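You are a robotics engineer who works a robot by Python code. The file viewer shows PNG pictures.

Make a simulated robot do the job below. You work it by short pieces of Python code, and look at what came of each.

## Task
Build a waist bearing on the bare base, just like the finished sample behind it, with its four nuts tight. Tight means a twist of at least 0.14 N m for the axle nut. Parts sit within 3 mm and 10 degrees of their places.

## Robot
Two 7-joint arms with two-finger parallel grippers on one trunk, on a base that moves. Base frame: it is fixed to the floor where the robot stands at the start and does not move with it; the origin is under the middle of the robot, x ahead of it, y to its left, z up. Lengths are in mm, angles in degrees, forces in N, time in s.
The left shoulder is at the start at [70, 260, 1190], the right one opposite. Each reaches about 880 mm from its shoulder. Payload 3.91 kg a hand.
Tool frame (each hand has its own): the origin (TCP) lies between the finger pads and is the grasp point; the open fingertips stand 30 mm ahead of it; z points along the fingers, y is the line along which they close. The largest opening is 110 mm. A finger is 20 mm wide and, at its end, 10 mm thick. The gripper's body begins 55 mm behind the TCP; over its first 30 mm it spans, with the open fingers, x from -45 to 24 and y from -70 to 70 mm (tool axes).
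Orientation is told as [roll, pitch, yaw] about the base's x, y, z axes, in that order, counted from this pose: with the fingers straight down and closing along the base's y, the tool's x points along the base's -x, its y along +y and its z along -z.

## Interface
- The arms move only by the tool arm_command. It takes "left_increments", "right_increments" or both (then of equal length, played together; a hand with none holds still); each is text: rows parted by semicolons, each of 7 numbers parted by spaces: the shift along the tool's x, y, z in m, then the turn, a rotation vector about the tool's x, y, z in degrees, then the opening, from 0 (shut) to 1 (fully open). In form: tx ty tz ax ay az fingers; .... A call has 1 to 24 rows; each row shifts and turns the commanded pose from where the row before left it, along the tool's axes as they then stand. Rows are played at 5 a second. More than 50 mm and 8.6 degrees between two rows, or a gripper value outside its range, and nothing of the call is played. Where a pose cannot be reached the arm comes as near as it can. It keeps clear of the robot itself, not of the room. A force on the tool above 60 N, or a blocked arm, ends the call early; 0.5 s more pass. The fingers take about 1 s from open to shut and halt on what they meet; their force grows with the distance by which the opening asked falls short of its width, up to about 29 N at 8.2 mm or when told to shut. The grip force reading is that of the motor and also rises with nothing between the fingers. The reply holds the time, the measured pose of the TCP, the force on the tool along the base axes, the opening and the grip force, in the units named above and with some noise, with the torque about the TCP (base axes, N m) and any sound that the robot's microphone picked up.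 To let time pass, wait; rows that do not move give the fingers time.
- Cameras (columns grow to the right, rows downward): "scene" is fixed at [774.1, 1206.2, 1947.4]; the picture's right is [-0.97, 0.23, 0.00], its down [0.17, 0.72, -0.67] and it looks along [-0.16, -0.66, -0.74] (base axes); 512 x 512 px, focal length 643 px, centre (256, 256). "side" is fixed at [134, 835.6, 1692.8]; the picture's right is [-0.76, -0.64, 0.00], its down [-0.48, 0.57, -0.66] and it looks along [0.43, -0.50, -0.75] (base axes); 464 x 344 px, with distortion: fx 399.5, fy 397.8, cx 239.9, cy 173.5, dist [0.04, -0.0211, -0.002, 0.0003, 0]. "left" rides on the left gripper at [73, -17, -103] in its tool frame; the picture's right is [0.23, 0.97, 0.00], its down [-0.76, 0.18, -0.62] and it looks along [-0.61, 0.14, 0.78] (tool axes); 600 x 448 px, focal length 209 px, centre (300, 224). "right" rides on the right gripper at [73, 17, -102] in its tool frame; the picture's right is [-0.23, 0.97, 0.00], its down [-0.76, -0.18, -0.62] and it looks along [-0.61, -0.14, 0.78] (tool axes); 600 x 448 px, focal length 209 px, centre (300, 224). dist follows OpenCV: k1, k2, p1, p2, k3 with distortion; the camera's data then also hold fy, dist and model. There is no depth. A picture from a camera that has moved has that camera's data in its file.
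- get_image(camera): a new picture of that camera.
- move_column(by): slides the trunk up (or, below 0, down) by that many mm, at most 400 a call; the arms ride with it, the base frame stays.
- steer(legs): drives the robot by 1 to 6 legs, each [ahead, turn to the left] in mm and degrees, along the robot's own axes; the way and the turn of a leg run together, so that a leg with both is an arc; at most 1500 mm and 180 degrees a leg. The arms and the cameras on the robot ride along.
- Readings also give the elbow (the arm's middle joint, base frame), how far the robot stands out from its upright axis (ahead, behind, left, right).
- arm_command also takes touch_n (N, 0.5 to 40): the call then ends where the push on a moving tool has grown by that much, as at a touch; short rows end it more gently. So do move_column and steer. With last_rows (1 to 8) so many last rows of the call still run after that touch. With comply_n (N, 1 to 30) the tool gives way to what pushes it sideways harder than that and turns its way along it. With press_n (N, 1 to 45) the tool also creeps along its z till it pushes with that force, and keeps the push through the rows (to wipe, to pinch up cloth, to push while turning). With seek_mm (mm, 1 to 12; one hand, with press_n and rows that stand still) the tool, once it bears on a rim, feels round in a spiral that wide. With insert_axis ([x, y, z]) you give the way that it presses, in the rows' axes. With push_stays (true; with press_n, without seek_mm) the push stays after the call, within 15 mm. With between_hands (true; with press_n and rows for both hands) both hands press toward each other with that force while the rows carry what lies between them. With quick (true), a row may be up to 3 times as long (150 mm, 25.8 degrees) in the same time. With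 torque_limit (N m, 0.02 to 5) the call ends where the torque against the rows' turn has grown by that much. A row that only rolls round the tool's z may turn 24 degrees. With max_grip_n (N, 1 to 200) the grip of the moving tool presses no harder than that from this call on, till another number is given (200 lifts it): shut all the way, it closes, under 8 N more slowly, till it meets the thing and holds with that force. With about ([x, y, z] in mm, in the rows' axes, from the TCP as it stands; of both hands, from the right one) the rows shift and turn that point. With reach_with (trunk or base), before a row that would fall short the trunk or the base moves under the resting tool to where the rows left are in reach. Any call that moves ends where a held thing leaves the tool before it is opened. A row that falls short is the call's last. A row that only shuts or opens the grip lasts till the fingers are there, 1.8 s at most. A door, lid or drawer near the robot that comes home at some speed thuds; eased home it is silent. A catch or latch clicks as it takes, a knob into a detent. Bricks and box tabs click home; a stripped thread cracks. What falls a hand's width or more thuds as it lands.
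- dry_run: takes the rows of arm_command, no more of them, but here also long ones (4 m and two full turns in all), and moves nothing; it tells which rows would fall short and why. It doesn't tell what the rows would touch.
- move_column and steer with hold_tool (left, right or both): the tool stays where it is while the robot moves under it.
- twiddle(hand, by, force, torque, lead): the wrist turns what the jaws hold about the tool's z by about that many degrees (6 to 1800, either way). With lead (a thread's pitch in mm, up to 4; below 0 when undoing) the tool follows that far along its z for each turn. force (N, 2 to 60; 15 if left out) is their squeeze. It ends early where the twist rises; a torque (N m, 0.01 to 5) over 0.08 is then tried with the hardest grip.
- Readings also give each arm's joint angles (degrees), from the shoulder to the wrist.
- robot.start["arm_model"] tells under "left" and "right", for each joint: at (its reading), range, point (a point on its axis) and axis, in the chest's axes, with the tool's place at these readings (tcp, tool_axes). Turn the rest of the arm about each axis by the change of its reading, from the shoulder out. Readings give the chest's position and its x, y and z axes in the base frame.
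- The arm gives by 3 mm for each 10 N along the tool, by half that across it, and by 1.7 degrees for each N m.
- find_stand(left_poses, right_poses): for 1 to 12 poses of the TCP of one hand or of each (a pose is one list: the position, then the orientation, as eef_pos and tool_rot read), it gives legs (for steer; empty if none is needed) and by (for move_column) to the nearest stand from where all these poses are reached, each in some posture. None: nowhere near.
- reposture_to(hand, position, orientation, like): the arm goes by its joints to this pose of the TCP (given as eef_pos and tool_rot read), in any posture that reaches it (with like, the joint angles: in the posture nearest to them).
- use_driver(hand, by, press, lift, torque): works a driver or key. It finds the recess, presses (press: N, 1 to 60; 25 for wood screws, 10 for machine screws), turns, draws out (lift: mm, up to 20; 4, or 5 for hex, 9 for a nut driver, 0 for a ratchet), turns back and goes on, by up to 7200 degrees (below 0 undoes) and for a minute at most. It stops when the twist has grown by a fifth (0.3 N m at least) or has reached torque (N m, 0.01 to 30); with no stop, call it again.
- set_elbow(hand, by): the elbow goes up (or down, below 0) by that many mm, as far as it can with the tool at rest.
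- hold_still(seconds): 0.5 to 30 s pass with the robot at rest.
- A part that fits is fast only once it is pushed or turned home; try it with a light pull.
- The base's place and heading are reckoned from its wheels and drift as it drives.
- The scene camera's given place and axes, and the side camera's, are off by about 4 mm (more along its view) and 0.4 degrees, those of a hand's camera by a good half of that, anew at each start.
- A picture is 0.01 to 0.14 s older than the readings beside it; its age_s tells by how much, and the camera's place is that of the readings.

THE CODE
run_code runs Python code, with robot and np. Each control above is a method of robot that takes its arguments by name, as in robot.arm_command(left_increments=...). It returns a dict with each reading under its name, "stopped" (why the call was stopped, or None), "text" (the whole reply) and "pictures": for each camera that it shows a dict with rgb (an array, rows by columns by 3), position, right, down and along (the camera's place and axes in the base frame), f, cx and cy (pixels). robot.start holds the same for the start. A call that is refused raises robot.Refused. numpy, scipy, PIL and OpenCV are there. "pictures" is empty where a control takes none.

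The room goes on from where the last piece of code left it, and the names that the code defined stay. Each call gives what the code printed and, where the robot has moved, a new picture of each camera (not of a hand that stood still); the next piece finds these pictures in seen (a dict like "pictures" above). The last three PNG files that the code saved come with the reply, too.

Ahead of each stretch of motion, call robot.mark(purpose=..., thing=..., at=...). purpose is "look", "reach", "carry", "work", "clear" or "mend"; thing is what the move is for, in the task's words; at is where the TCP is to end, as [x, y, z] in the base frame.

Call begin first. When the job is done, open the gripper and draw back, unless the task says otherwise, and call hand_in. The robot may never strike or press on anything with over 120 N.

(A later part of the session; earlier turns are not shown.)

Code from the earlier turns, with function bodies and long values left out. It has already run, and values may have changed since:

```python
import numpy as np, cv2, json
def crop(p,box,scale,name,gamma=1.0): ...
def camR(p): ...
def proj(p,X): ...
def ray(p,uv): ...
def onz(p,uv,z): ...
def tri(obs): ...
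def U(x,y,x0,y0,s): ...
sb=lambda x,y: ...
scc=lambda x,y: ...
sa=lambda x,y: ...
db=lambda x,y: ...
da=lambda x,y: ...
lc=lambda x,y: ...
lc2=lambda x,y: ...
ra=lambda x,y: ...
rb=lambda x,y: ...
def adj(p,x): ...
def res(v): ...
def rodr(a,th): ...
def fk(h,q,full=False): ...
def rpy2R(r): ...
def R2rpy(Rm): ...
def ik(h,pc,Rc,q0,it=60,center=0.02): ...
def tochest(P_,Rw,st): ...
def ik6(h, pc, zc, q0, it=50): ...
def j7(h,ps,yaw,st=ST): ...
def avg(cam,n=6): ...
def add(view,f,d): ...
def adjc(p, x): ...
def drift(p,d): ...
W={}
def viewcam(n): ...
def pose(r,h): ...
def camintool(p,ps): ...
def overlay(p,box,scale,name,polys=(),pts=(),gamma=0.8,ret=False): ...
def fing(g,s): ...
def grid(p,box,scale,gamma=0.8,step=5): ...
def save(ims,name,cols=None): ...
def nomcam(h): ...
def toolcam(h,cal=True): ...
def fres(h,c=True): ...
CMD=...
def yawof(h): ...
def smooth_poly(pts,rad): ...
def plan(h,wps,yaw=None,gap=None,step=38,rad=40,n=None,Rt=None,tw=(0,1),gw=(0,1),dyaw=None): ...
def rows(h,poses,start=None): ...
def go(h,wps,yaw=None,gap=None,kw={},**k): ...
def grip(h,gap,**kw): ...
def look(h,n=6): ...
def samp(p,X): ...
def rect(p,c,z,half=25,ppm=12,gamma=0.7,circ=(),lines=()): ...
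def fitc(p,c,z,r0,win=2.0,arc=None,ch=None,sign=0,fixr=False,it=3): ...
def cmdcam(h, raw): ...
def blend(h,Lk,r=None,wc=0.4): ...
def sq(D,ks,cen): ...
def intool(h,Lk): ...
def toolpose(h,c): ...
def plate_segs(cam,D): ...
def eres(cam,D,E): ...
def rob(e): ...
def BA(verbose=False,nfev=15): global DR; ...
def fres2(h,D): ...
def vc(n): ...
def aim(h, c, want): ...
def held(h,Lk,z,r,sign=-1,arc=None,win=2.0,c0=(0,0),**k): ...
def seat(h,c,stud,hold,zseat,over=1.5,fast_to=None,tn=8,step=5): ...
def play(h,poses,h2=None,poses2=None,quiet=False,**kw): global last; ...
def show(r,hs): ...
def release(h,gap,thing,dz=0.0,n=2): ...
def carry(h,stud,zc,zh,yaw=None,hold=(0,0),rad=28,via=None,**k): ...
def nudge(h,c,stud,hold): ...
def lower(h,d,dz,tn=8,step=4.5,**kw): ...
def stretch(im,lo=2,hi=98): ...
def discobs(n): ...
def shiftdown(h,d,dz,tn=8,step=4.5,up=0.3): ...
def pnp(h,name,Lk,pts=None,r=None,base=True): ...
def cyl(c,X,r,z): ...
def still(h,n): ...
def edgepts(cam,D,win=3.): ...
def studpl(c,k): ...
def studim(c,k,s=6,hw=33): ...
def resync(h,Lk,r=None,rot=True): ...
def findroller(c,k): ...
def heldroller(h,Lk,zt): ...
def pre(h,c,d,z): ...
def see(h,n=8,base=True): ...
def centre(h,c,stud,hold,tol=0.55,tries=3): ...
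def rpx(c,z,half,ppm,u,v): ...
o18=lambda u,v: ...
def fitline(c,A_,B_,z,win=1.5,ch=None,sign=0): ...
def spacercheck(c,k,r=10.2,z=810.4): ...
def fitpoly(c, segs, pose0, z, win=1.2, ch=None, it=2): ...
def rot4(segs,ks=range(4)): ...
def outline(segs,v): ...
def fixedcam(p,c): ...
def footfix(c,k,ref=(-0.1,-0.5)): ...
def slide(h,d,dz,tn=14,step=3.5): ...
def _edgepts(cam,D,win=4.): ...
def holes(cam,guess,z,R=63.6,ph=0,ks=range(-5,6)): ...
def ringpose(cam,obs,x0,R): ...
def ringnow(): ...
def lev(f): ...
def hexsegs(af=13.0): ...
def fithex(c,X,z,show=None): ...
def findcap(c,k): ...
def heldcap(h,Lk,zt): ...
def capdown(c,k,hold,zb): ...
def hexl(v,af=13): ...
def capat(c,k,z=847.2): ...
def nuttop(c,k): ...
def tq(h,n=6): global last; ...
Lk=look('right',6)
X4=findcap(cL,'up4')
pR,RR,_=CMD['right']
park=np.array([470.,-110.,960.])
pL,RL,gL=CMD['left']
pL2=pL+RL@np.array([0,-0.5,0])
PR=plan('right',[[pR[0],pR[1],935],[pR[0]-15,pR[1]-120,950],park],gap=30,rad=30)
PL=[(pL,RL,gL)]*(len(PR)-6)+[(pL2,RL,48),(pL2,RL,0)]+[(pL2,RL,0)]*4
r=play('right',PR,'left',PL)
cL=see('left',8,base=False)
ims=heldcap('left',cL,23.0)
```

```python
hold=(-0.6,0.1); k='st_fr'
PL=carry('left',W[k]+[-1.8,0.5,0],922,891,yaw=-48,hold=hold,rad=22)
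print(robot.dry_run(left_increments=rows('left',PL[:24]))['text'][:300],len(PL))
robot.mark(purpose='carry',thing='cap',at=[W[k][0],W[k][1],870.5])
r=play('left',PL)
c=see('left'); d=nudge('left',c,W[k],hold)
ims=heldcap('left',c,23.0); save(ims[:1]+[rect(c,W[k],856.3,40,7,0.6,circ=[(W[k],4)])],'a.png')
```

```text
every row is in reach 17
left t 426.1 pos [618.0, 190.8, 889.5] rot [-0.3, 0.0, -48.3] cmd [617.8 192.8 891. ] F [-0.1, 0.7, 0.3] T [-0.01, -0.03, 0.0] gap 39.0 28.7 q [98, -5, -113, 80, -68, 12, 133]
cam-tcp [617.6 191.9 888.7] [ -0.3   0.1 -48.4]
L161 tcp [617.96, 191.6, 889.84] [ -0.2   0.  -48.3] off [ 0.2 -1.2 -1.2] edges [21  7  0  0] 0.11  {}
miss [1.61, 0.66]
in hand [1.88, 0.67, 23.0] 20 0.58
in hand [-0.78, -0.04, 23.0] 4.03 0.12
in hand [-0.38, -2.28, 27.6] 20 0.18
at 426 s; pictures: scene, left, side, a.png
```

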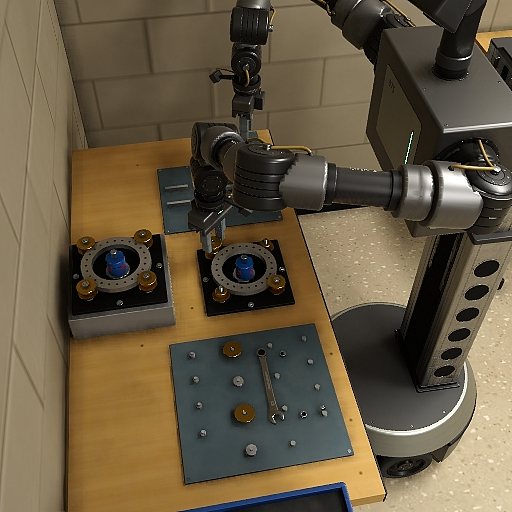

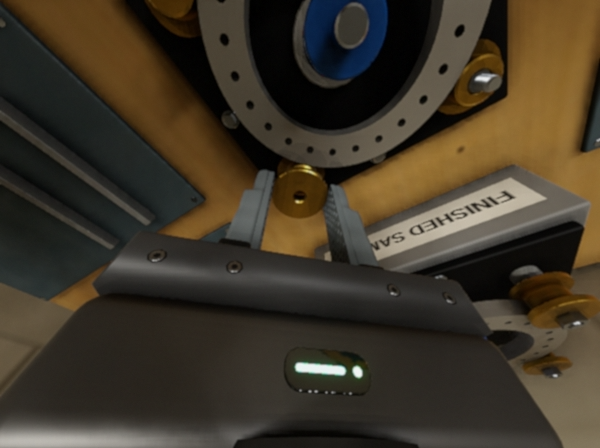

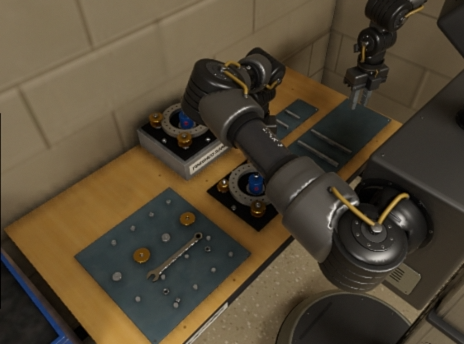

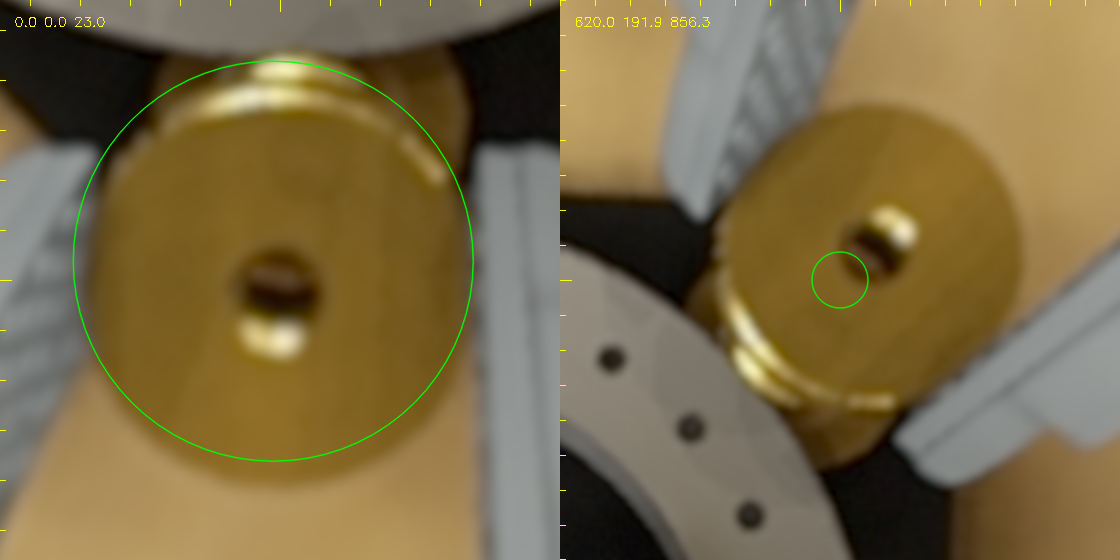

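```python
def ringchk(c,k):
    a=np.degrees(np.arctan2(*(W[k]-W['disc'])[1::-1]))
    for r0,z,sg,arc in [(74.8,842.6,-1,[(a-110,a-22),(a+22,a+110)]),(50,842.6,1,[(a-80,a+80)])]:
        try:
            X,rr,e=fitc(c,W['disc'],z,r0,2.5,sign=sg,arc=arc); print('ring',np.round(X[:2]-W['disc'][:2],2),round(rr,2),round(e,2))
        except Exception as ex: print(ex)
ringchk(c,k)
save([rect(c,W['disc'],842.6,110,4,0.6,circ=[(W['disc'],74.8),(W['disc'],50)])],'a.png')
```

```text
ring [0.  0.3] 75.26 0.08
ring [1.7 0.1] 49.91 0.15
at 426 s; pictures: a.png
```

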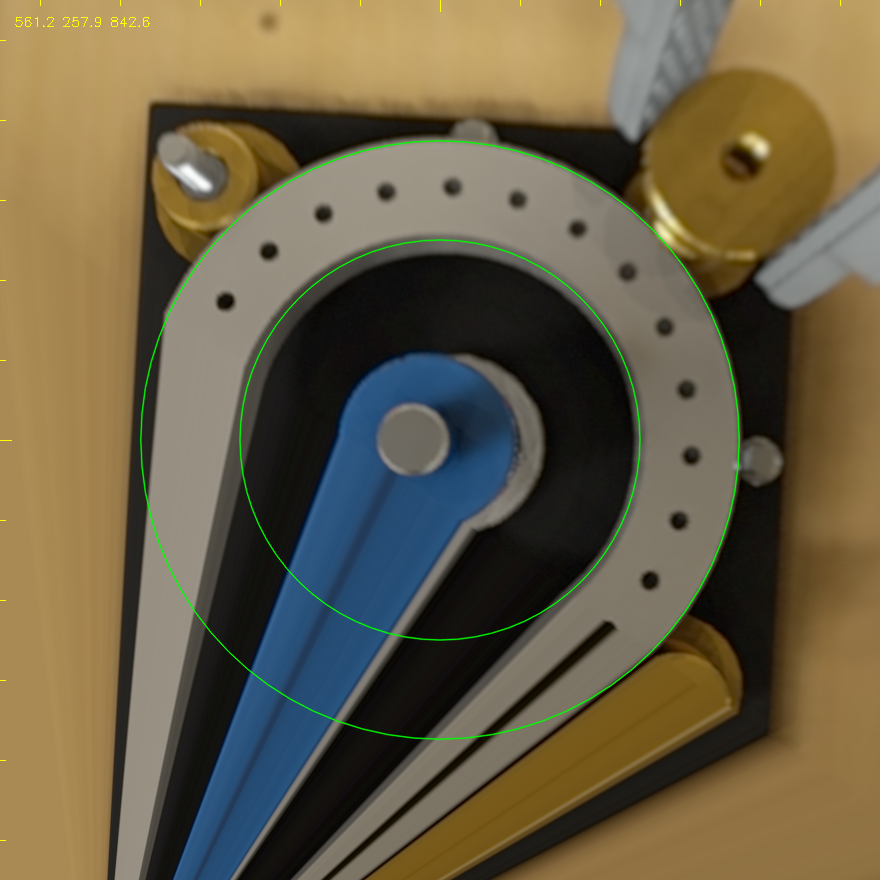

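```python
c=capdown(c,k,hold,27.3)
save([rect(c,W[k],847.2,30,10,0.6,circ=[(W[k],20)]),rect(c,W[k],856.3,30,10,0.6,circ=[(W[k],4)])],'a.png')
```

```text
miss [1.61, 0.66]
cam-tcp [619.7 192.5 884.9] [  0.2   0.5 -48.4]
L162 tcp [619.47, 192.52, 885.02] [  0.1   0.3 -48.3] off [ 0.1 -0.9 -1.2] edges [20  7  0  0] 0.11  {}
miss [0.09, -0.25]
left t 428.5 pos [620.5, 191.1, 869.2] rot [0.1, 0.4, -48.5] cmd [619.5 193.2 870.3] F [0.5, 0.3, 3.0] T [-0.02, -0.02, 0.02] gap 39.0 28.9 q [96, -6, -114, 78, -67, 11, 132]
cam-tcp [618.8 191.5 870.1] [  0.1   0.4 -48.5]
L163 tcp [620.27, 192.46, 870.58] [  0.2   0.2 -48.4] off [ 0.8 -0.7  0.2] edges [20  4  0  0] 0.11  {}
[-0.3 -0.6 14.3]
at 429 s; pictures: scene, left, side, a.png
```

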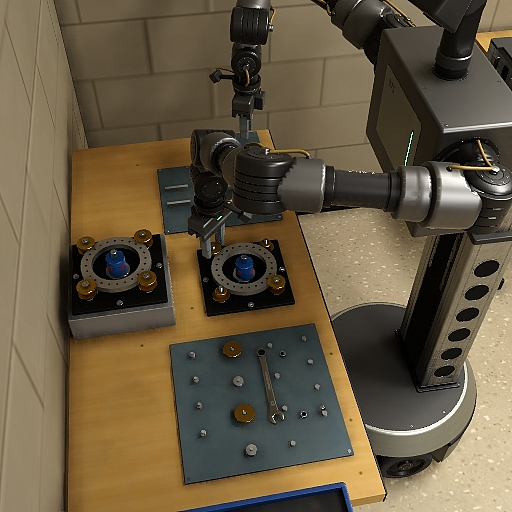

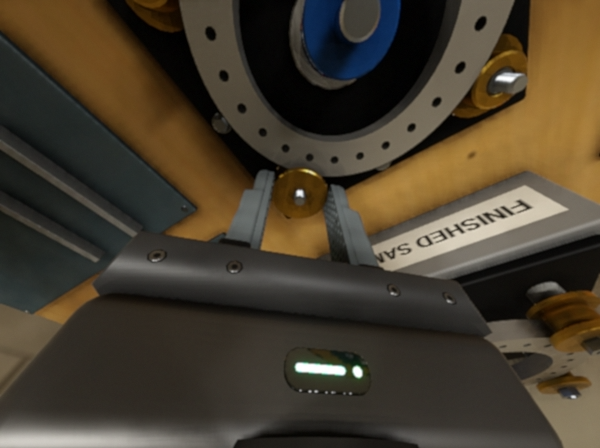

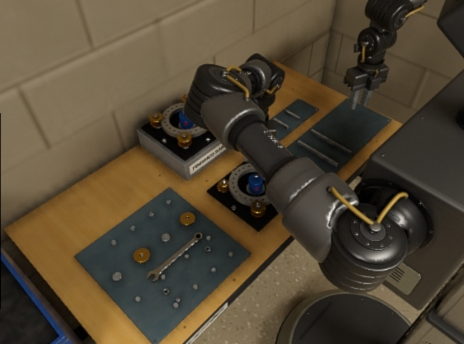

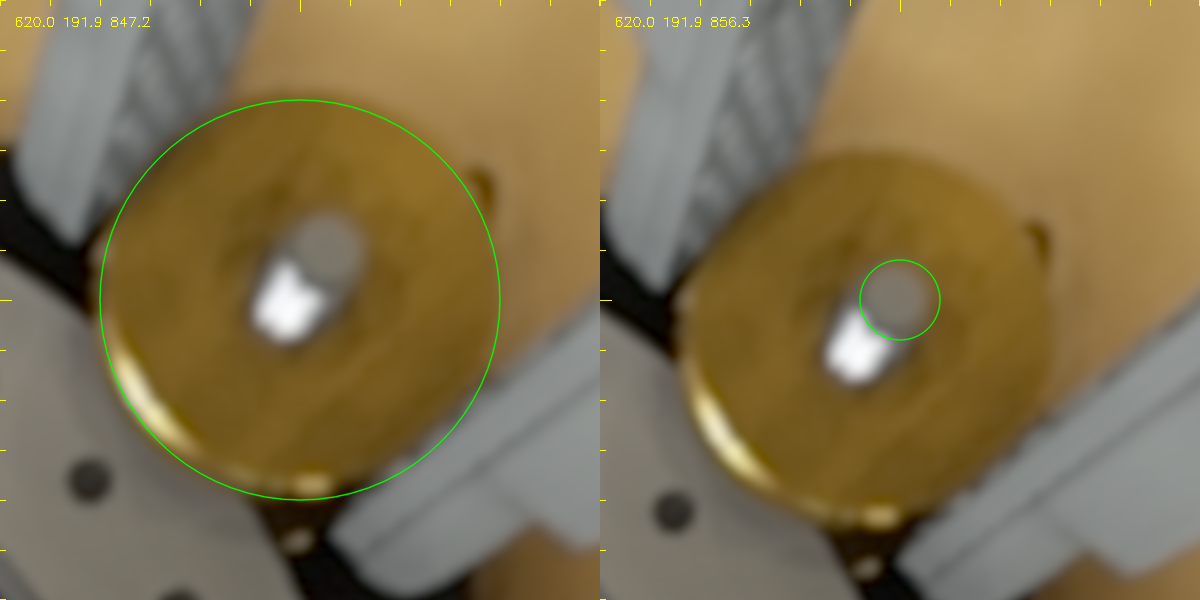

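```python
c149=vc('L149')
ps=fixedcam(avg('scene',12),'scene')
save([rect(c149,[590,600],816,110,4,0.6),rect(ps,[590,560],816,140,3.1,0.6)],'a.png')
```

```text
at 429 s; pictures: a.png
```

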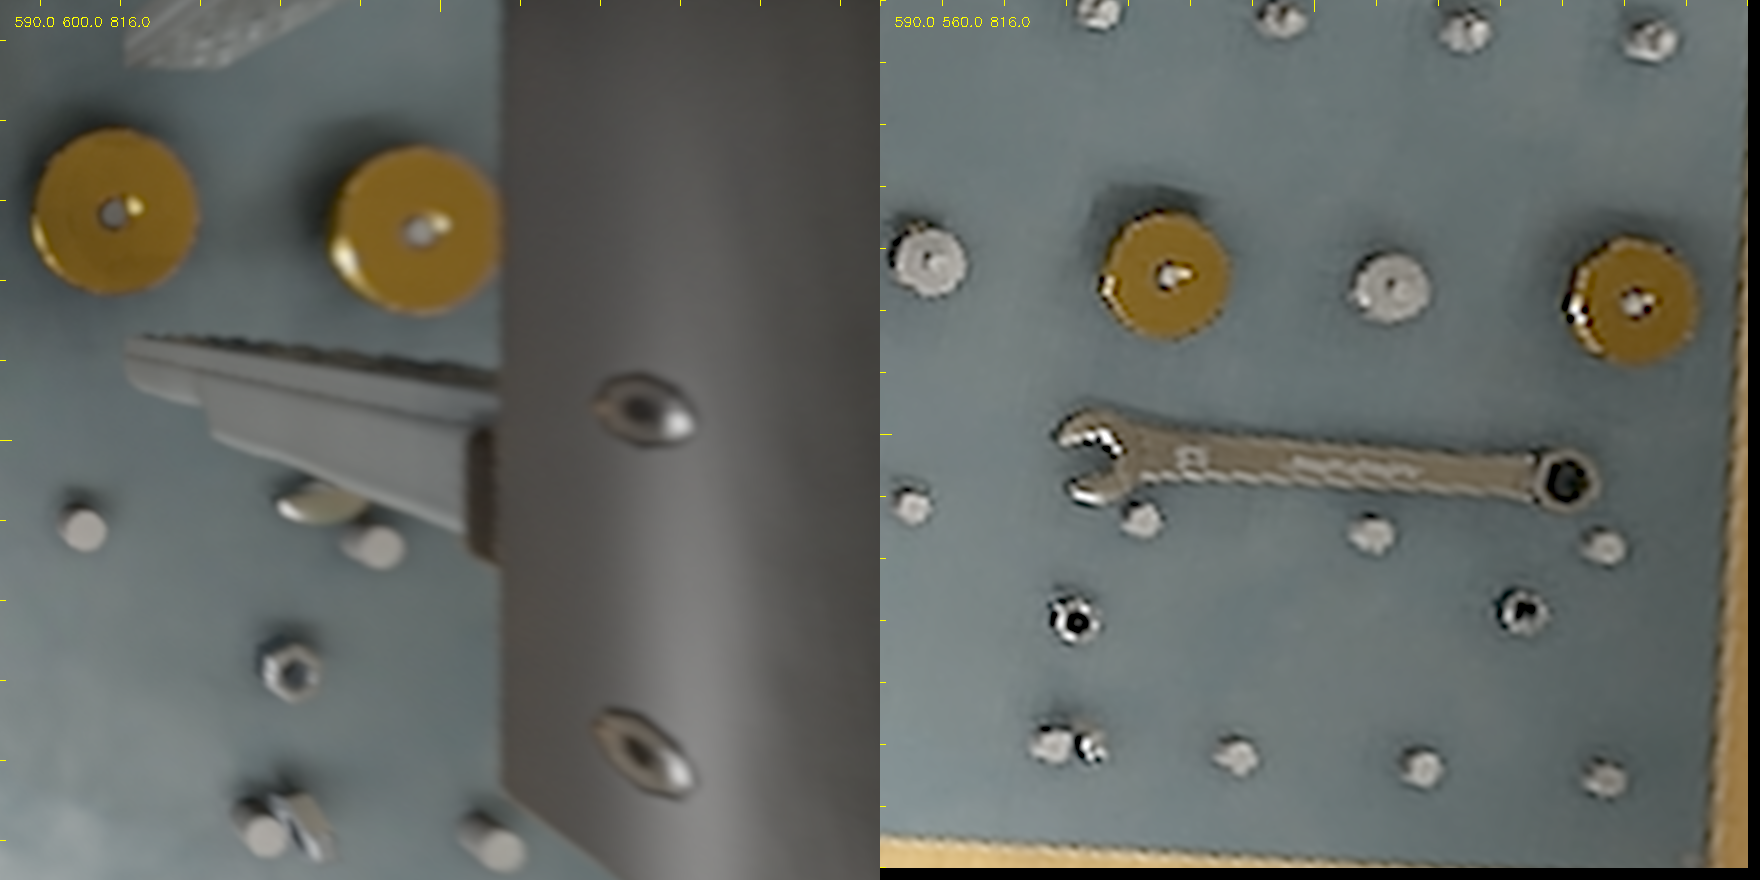

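```python
def tocap(k,zc=915):
    p=release('left',54,'cap',dz=0.3)
    tL=np.array([W[k][0]-1.0,W[k][1]+0.8,872.])
    robot.mark(purpose='reach',thing='cap',at=[W[k][0],W[k][1],844.3])
    play('left',plan('left',[[p[0],p[1],zc],[tL[0],tL[1],zc],tL],yaw=-90,gap=54,rad=30,tw=(0.15,0.85)))
    cL=see('left',8,base=False); X=findcap(cL,k); print(cL['Rt'].T@(X-cL['tcp'])); return cL,X
cL,X3=tocap('up3')
save([rect(cL,X3,821,50,7,0.6,circ=[(X3,20)])],'a.png')
```

```text
left t 433.0 pos [641.2, 608.8, 868.7] rot [-0.2, 0.3, -90.2] cmd [640.6 609.9 872. ] F [-0.7, -0.3, 0.3] T [-0.05, 0.01, 0.0] gap 54.1 0.0 q [102, 49, -124, 98, -65, 4, 52]
cam-tcp [640.3 609.7 869.5] [ -0.3   0.3 -90.2]
L164 tcp [640.67, 609.49, 870.25] [ -0.1   0.2 -90.1] off [ 0.1 -0.4 -1.8] edges [0 0 0 0] 0.00  {}
up3 [642.3 607.9 821. ] 20.05 0.05
[-1.7  1.8 49.2]
at 433 s; pictures: scene, left, side, a.png
```

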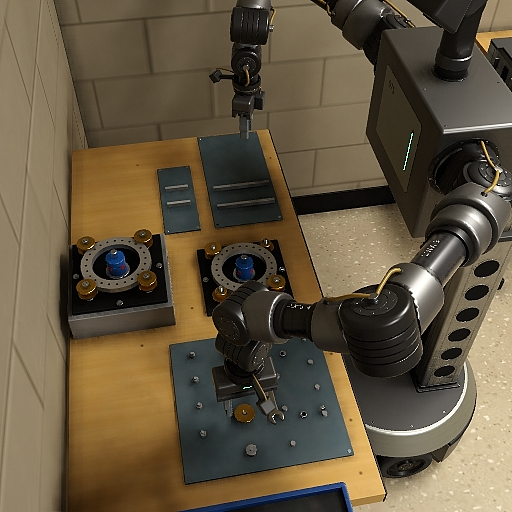

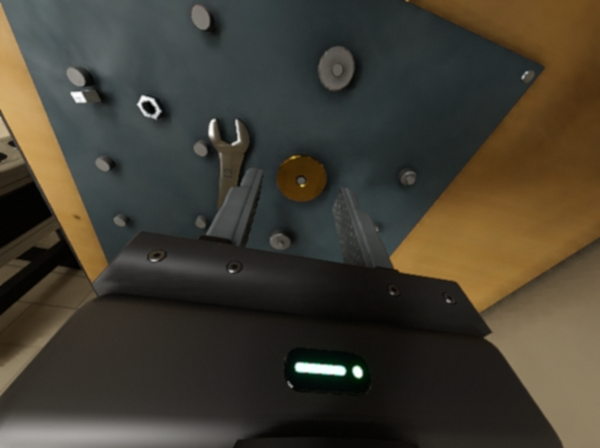

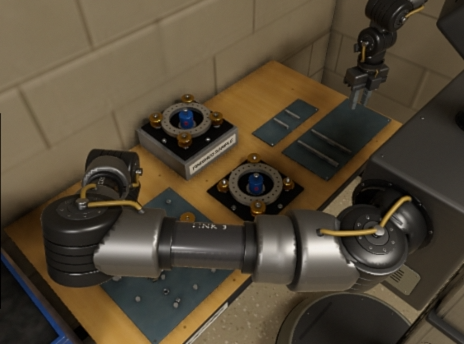

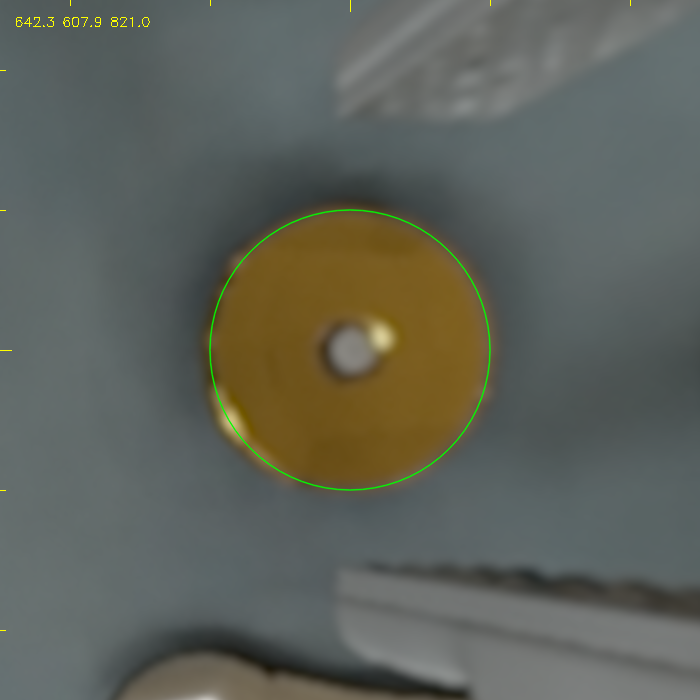

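```python
def gripcap(cL,X,k):
    tL=aim('left',cL,[X[0],X[1],844.2])
    play('left',plan('left',[[tL[0],tL[1],862],tL],gap=51,rad=4,n=4))
    cL=see('left',8,base=False); X=findcap(cL,k); q=cL['Rt'].T@(X-cL['tcp']); print(q)
    p,Rm,g=CMD['left']; d=Rm@np.array([q[0]+0.4 if abs(q[0]+0.4)>1 else 0,q[1] if abs(q[1])>0.6 else 0,0])
    play('left',([(p+d,Rm,47)] if np.linalg.norm(d)>0 else [])+[(p+d,Rm,0)])
    cL=see('left',8,base=False); zt=(cL['tcp'][2]-820.9); print('zt',zt); return cL,heldcap('left',cL,zt),zt
cL,ims,zt=gripcap(cL,X3,'up3'); save(ims,'a.png')
```

```text
left t 434.3 pos [644.9, 605.3, 844.6] rot [-0.3, 0.3, -90.2] cmd [642.2 608.3 846. ] F [0.2, -0.1, -0.3] T [-0.03, -0.02, 0.03] gap 51.1 0.0 q [98, 48, -124, 96, -63, 3, 52]
cam-tcp [644.4 607.6 844. ] [ -0.3   0.4 -90.1]
L165 tcp [643.68, 607.19, 844.96] [ -0.2   0.2 -90.1] off [ 1.5 -1.1 -1. ] edges [0 0 0 0] 0.00  {}
up3 [641.4 609.  821. ] 20.29 0.1
[ 1.7 -2.2 24. ]
left t 435.3 pos [641.0, 608.3, 844.0] rot [-0.3, 0.3, -90.2] cmd [640.  610.4 846. ] F [-0.6, -0.3, 0.1] T [-0.03, 0.0, 0.01] gap 39.0 28.9 q [99, 48, -124, 97, -63, 3, 52]
cam-tcp [641.5 610.2 843.9] [ -0.3   0.3 -90.2]
L166 tcp [640.73, 609.71, 844.76] [ -0.2   0.2 -90.1] off [ 0.8 -0.7 -1.2] edges [0 0 0 0] 0.00  {}
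zt 23.864188140218516
in hand [0.11, 0.16, 23.86] 20 0.05
in hand [0.41, -0.12, 23.86] 4.3 0.1
in hand [-0.86, 0.04, 28.46] 20 0.05
at 435 s; pictures: scene, left, side, a.png
```

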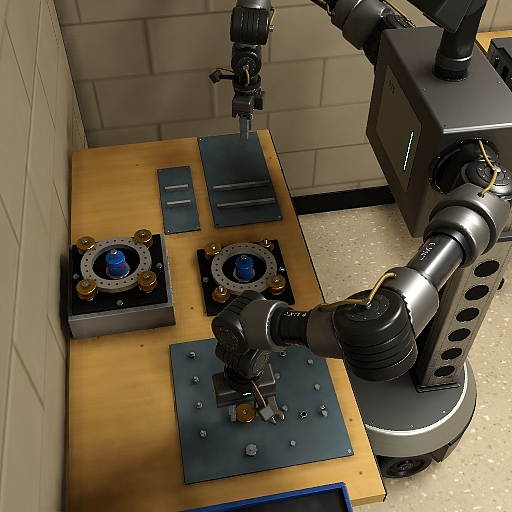

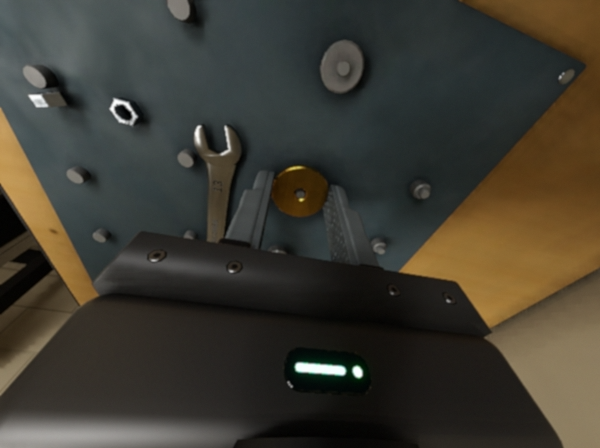

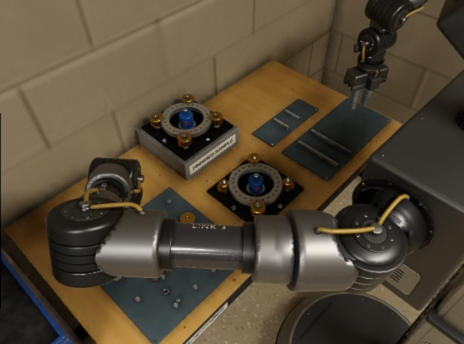

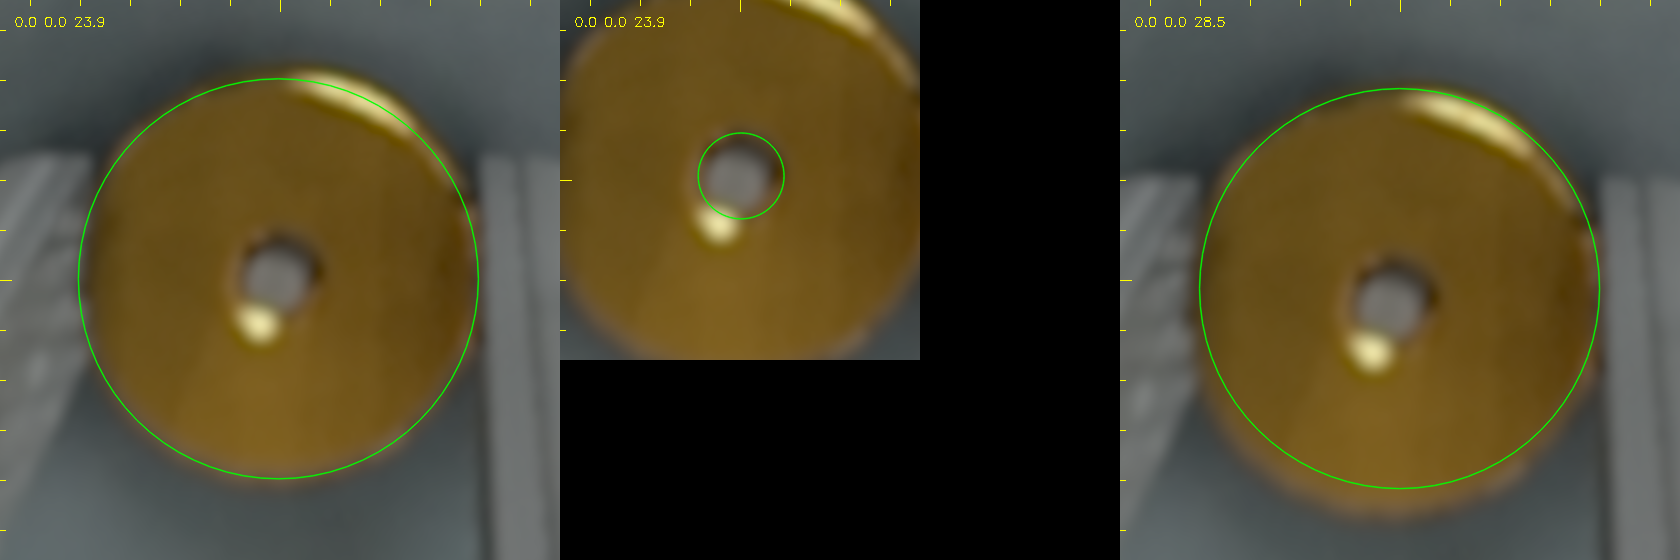

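```python
hold=(0.5,0.1); k='st_nr'
PL=carry('left',W[k]+[-1.2,0.6,0],925,892,yaw=-138,hold=hold,rad=22)
print(robot.dry_run(left_increments=rows('left',PL[:24]))['text'][:300],len(PL))
robot.mark(purpose='carry',thing='cap',at=[W[k][0],W[k][1],871])
r=play('left',PL)
c=see('left'); d=nudge('left',c,W[k],hold); ringchk(c,k)
save([rect(c,W['disc'],842.6,110,3,0.6,circ=[(W['disc'],74.8)]),rect(c,W[k],856.3,40,7,0.6,circ=[(W[k],4)])],'a.png')
```

```text
every row is in reach 16
left t 438.9 pos [495.1, 197.8, 890.8] rot [-0.2, -0.2, -138.3] cmd [493.7 199.3 892. ] F [0.4, -0.3, 0.0] T [-0.02, -0.01, -0.01] gap 39.0 29.0 q [99, -6, -110, 108, -67, 3, 69]
cam-tcp [494.2 198.2 890.5] [  -0.2   -0.2 -138.1]
L167 tcp [493.94, 198.55, 891.32] [  -0.1   -0.1 -138.1] off [ 0.2 -0.7 -0.7] edges [ 0  0 17  0] 0.04  {}
miss [0.96, 0.15]
ring [0.1 1.1] 75.33 0.04
ring [0.1 1.2] 51.64 0.04
at 439 s; pictures: scene, left, side, a.png
```

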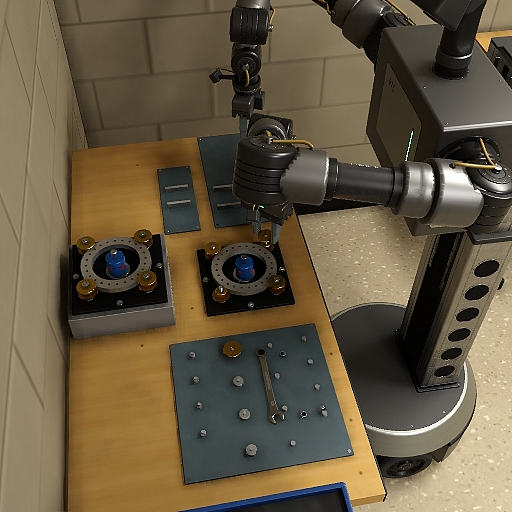

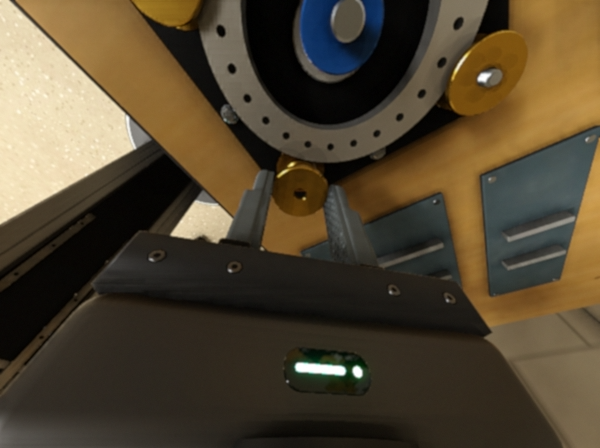

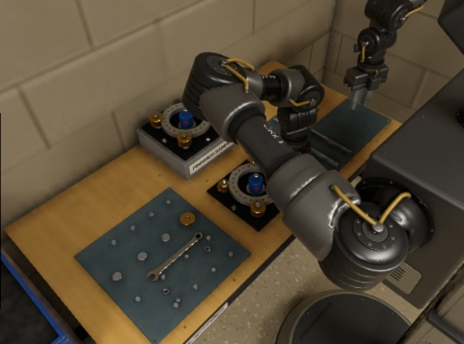

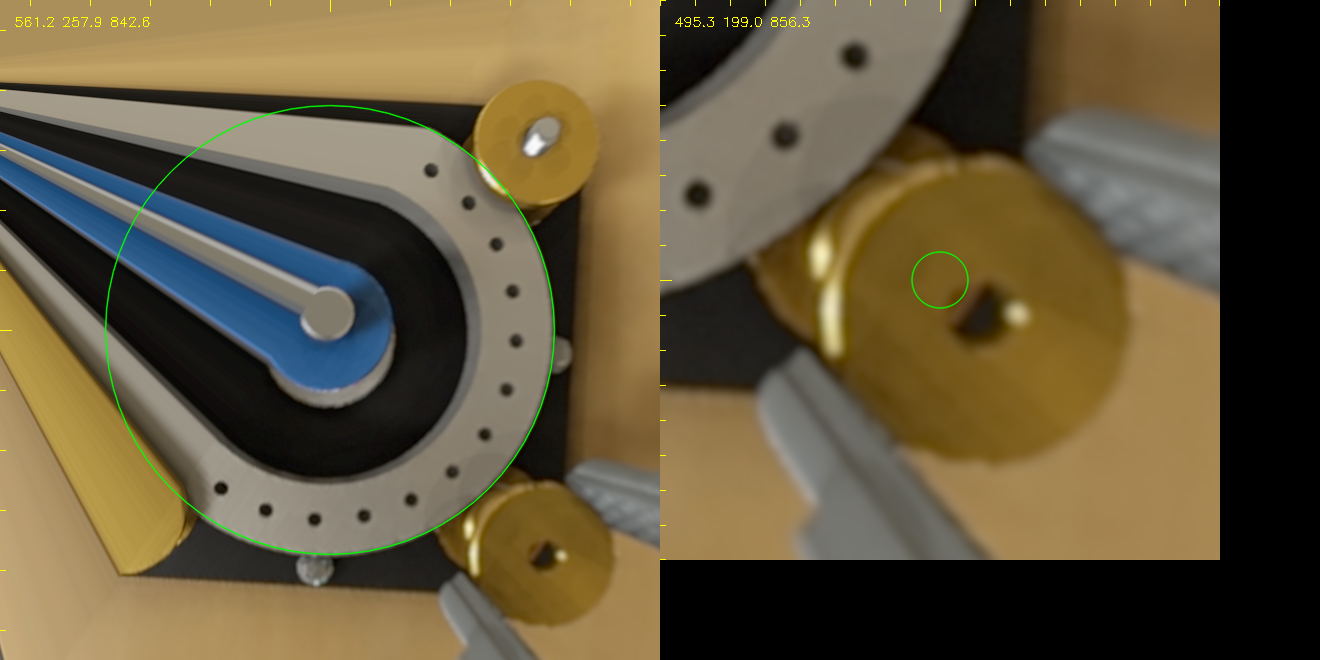

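```python
RINGC=W['disc'][:2]+np.array([0.05,0.2])
_see0=see
def see(h,n=8,base=True):
    c=_see0(h,n,base)
    if not base or np.linalg.norm(c['tcp'][:2]-W['disc'][:2])>120: return c
    try:
        th=np.arange(0,360,3.); Pn=np.c_[RINGC[0]+75*np.cos(np.radians(th)),RINGC[1]+75*np.sin(np.radians(th)),np.full(len(th),842.6)]
        uv=np.array([proj(c,q)[0] for q in Pn]); ok=(uv[:,0]>8)&(uv[:,0]<592)&(uv[:,1]>6)&(uv[:,1]<200)&~((uv[:,0]>235)&(uv[:,0]<365)&(uv[:,1]>160))
        for kk in ['st_nl','st_nr','st_fl','st_fr']: ok&=np.linalg.norm(Pn[:,:2]-W[kk][:2],axis=1)>26
        arcs=[(t,t+2.9) for t in th[ok]]
        X,rr,e=fitc(c,RINGC,842.6,75.25,2.0,sign=-1,arc=arcs,fixr=True); off=X[:2]-RINGC
        print('  ring off',np.round(off,2),'n',ok.sum(),'e %.2f'%e)
        if e<0.2 and ok.sum()>15 and np.linalg.norm(off)<2.2:
            s=np.r_[-0.75*off,0]; c['tcp']=c['tcp']+s; c['position']=c['position']+s
    except Exception as ex: print('ring',ex)
    return c
c=see('left'); d=nudge('left',c,W[k],hold)
X,rr,e=fitc(c,W['st_fr'],847.2,20,2.5,ch=[-1,0,1.],arc=[(-60,60)],fixr=True); print(X-W['st_fr'],e)
save([rect(c,W['st_fr'],856.3,25,10,0.6,circ=[(W['st_fr'],4)]),rect(c,W['disc'],874,25,10,0.6,circ=[(W['disc'],7)])],'a.png')
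```

```text
cam-tcp [494.2 198.2 890.5] [  -0.2   -0.2 -138.1]
L168 tcp [493.94, 198.55, 891.32] [  -0.1   -0.1 -138.1] off [ 0.2 -0.7 -0.7] edges [ 0  0 17  0] 0.05  {}
  ring off [-0.   0.9] n 35 e 0.05
miss [0.93, 0.8]
[ 1.  -1.  -9.1] 0.059193247825462016
at 439 s; pictures: a.png
```

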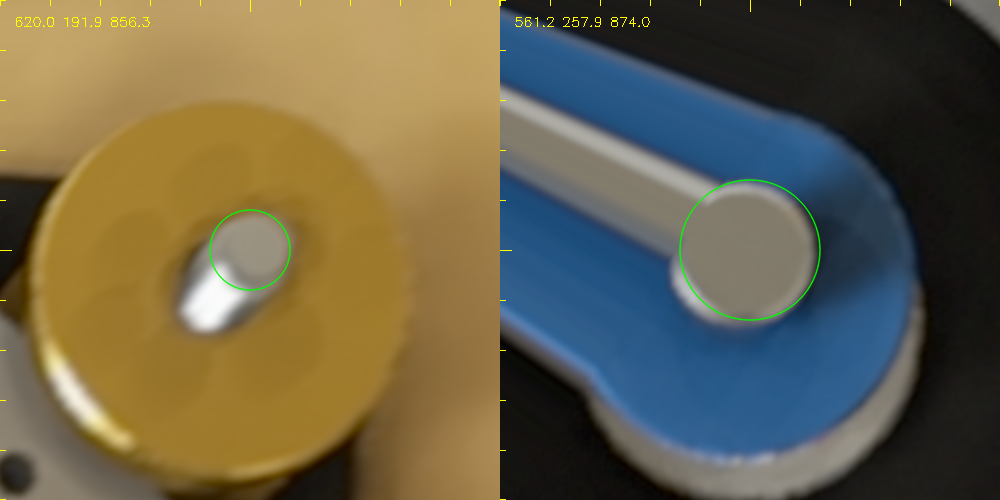

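```python
c=capdown(c,k,hold,28.1)
save([rect(c,W[k],847.2,30,10,0.6,circ=[(W[k],20)]),rect(c,W[k],856.3,30,10,0.6,circ=[(W[k],4)])],'a.png')
```

```text
miss [0.93, 0.8]
cam-tcp [494.8 198.2 884.3] [  -0.3   -0.3 -138.1]
L169 tcp [494.26, 199.17, 885.27] [  -0.2   -0.2 -138.2] off [-0.4 -0.9 -1.3] edges [ 3  0 17  0] 0.04  {}
  ring off [0.  0.7] n 33 e 0.05
miss [0.65, 0.05]
left t 441.8 pos [495.8, 198.1, 872.0] rot [-0.2, -0.2, -138.2] cmd [495.3 200.1 872. ] F [0.2, 0.1, 0.9] T [0.0, -0.01, 0.01] gap 39.0 28.4 q [97, -6, -112, 106, -66, 1, 68]
["stopped in row 7 (left hand): the force on the tool changed by as much as was asked; the commanded pose now lies on the row's line, as far along as the tool got"]
cam-tcp [494.3 199.2 870.1] [  -0.2   -0.2 -138.1]
L170 tcp [494.78, 199.27, 871.66] [  -0.1   -0.1 -138.1] off [-0.5 -0.9 -0.3] edges [ 3  0 17  0] 0.04  {}
  ring off [0.1 0.7] n 33 e 0.05
[ 0.6  0.3 15.4]
at 442 s; pictures: scene, left, side, a.png
```

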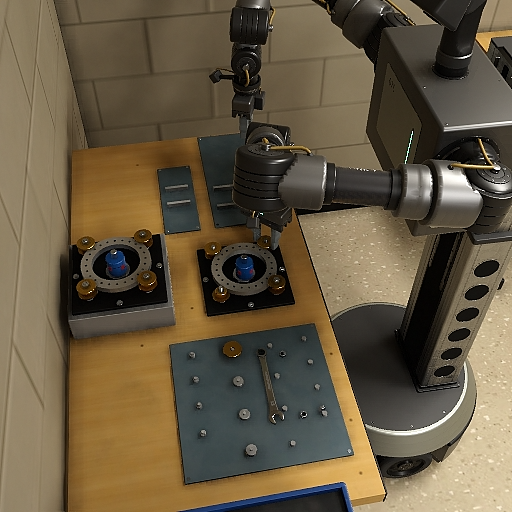

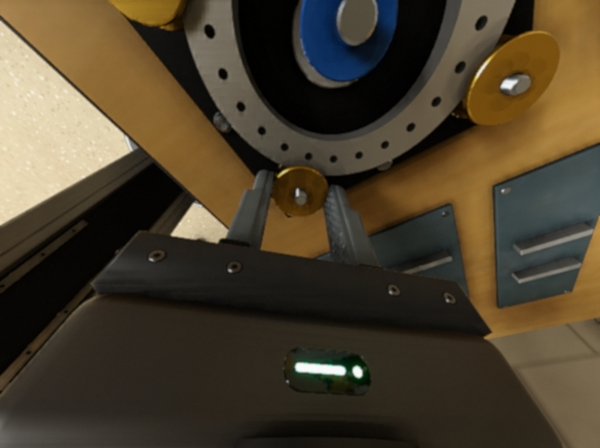

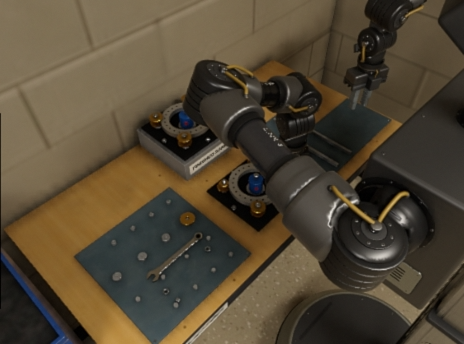

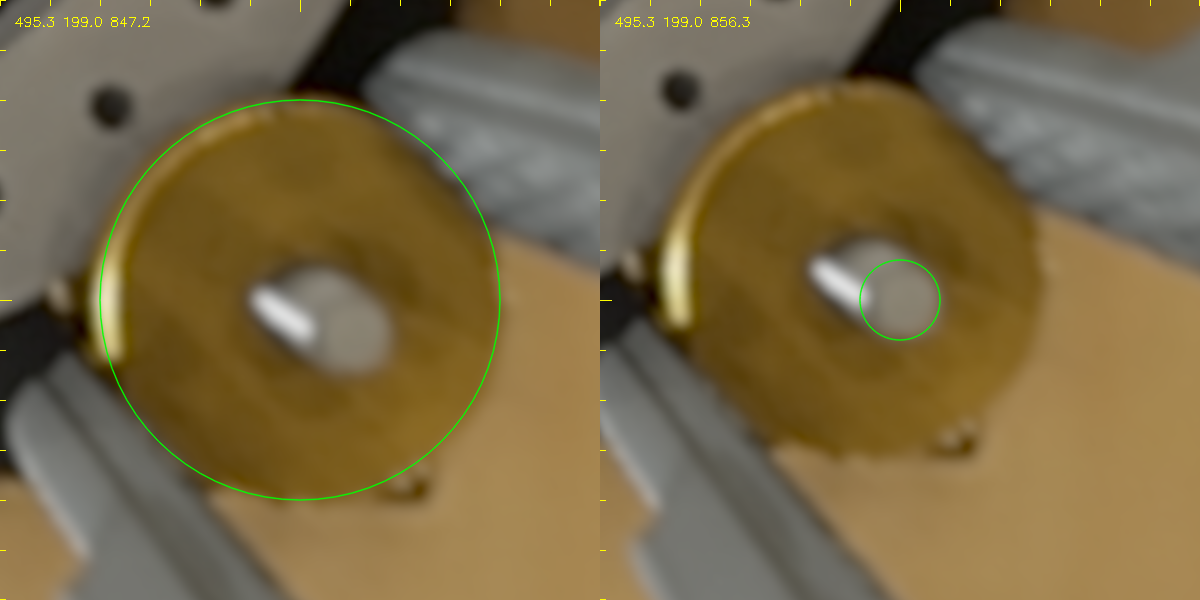

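```python
cL,X1=tocap('up1',zc=922)
save([rect(cL,X1,821,70,5,0.6,circ=[(X1,20)])],'a.png')
```

```text
left t 445.5 pos [634.8, 457.8, 872.4] rot [-0.2, 0.3, -90.7] cmd [632.1 459.6 872. ] F [-0.2, -0.2, 0.5] T [-0.01, 0.01, -0.05] gap 54.0 0.1 q [99, 32, -117, 103, -67, 3, 74]
cam-tcp [634.6 460.4 872.3] [ -0.4   0.4 -90.6]
L171 tcp [633.67, 459.28, 872.21] [ -0.2   0.2 -90.4] off [ 1.6 -0.3  0.2] edges [0 0 0 0] 0.00  {}
up1 [633.5 458.6 821. ] 19.9 0.06
[-0.8  0.  51.2]
at 446 s; pictures: scene, left, side, a.png
```

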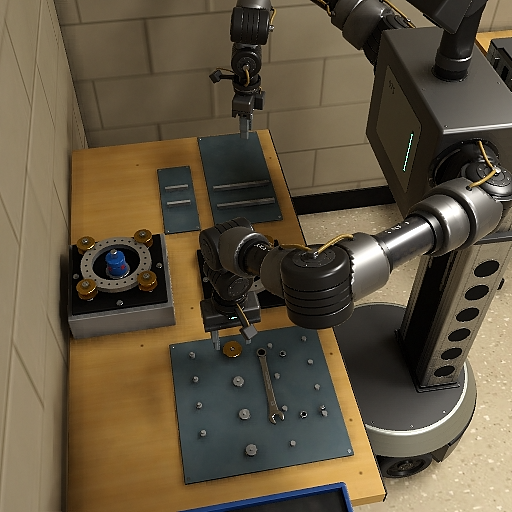

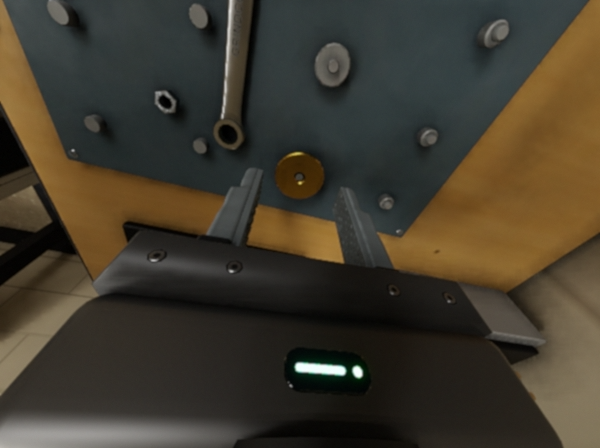

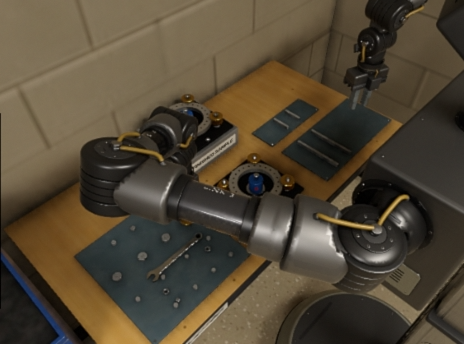

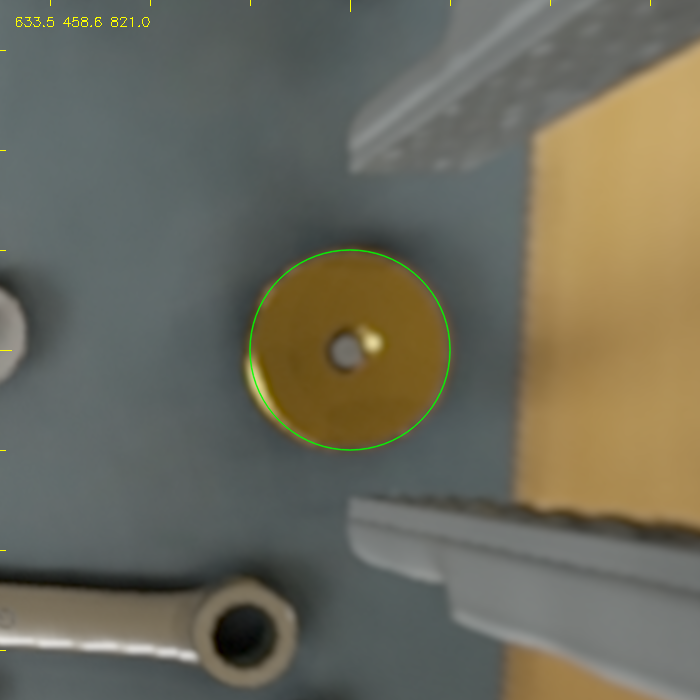

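```python
cL,ims,zt=gripcap(cL,X1,'up1'); save(ims,'a.png')
```

```text
left t 446.7 pos [632.4, 458.4, 843.8] rot [-0.3, 0.4, -90.4] cmd [631.9 458.9 844. ] F [-0.6, 0.3, -0.5] T [0.01, 0.02, -0.01] gap 52.2 0.0 q [95, 32, -117, 101, -65, 0, 73]
cam-tcp [631.9 459.  843.7] [ -0.4   0.3 -90.4]
L172 tcp [632.08, 458.78, 843.84] [ -0.2   0.2 -90.2] off [ 0.1 -0.1 -0.2] edges [0 0 0 0] 0.00  {}
up1 [632.4 459.1 821. ] 20.16 0.06
[ 0.2  0.4 22.8]
left t 447.8 pos [632.4, 458.3, 843.7] rot [-0.4, 0.3, -90.4] cmd [631.9 458.9 844. ] F [0.5, -0.1, 0.4] T [-0.01, -0.01, 0.0] gap 38.7 29.1 q [95, 32, -117, 101, -66, 0, 73]
cam-tcp [631.9 458.8 843.6] [ -0.5   0.3 -90.4]
L173 tcp [632.08, 458.69, 843.8] [ -0.3   0.2 -90.2] off [ 0.1 -0.2 -0.2] edges [0 0 0 0] 0.00  {}
zt 22.8971854136131
in hand [-0.34, -0.24, 22.9] 20 0.05
in hand [0.59, 0.11, 22.9] 4.33 0.05
in hand [-0.95, 0.31, 27.5] 20 0.09
at 448 s; pictures: scene, left, side, a.png
```

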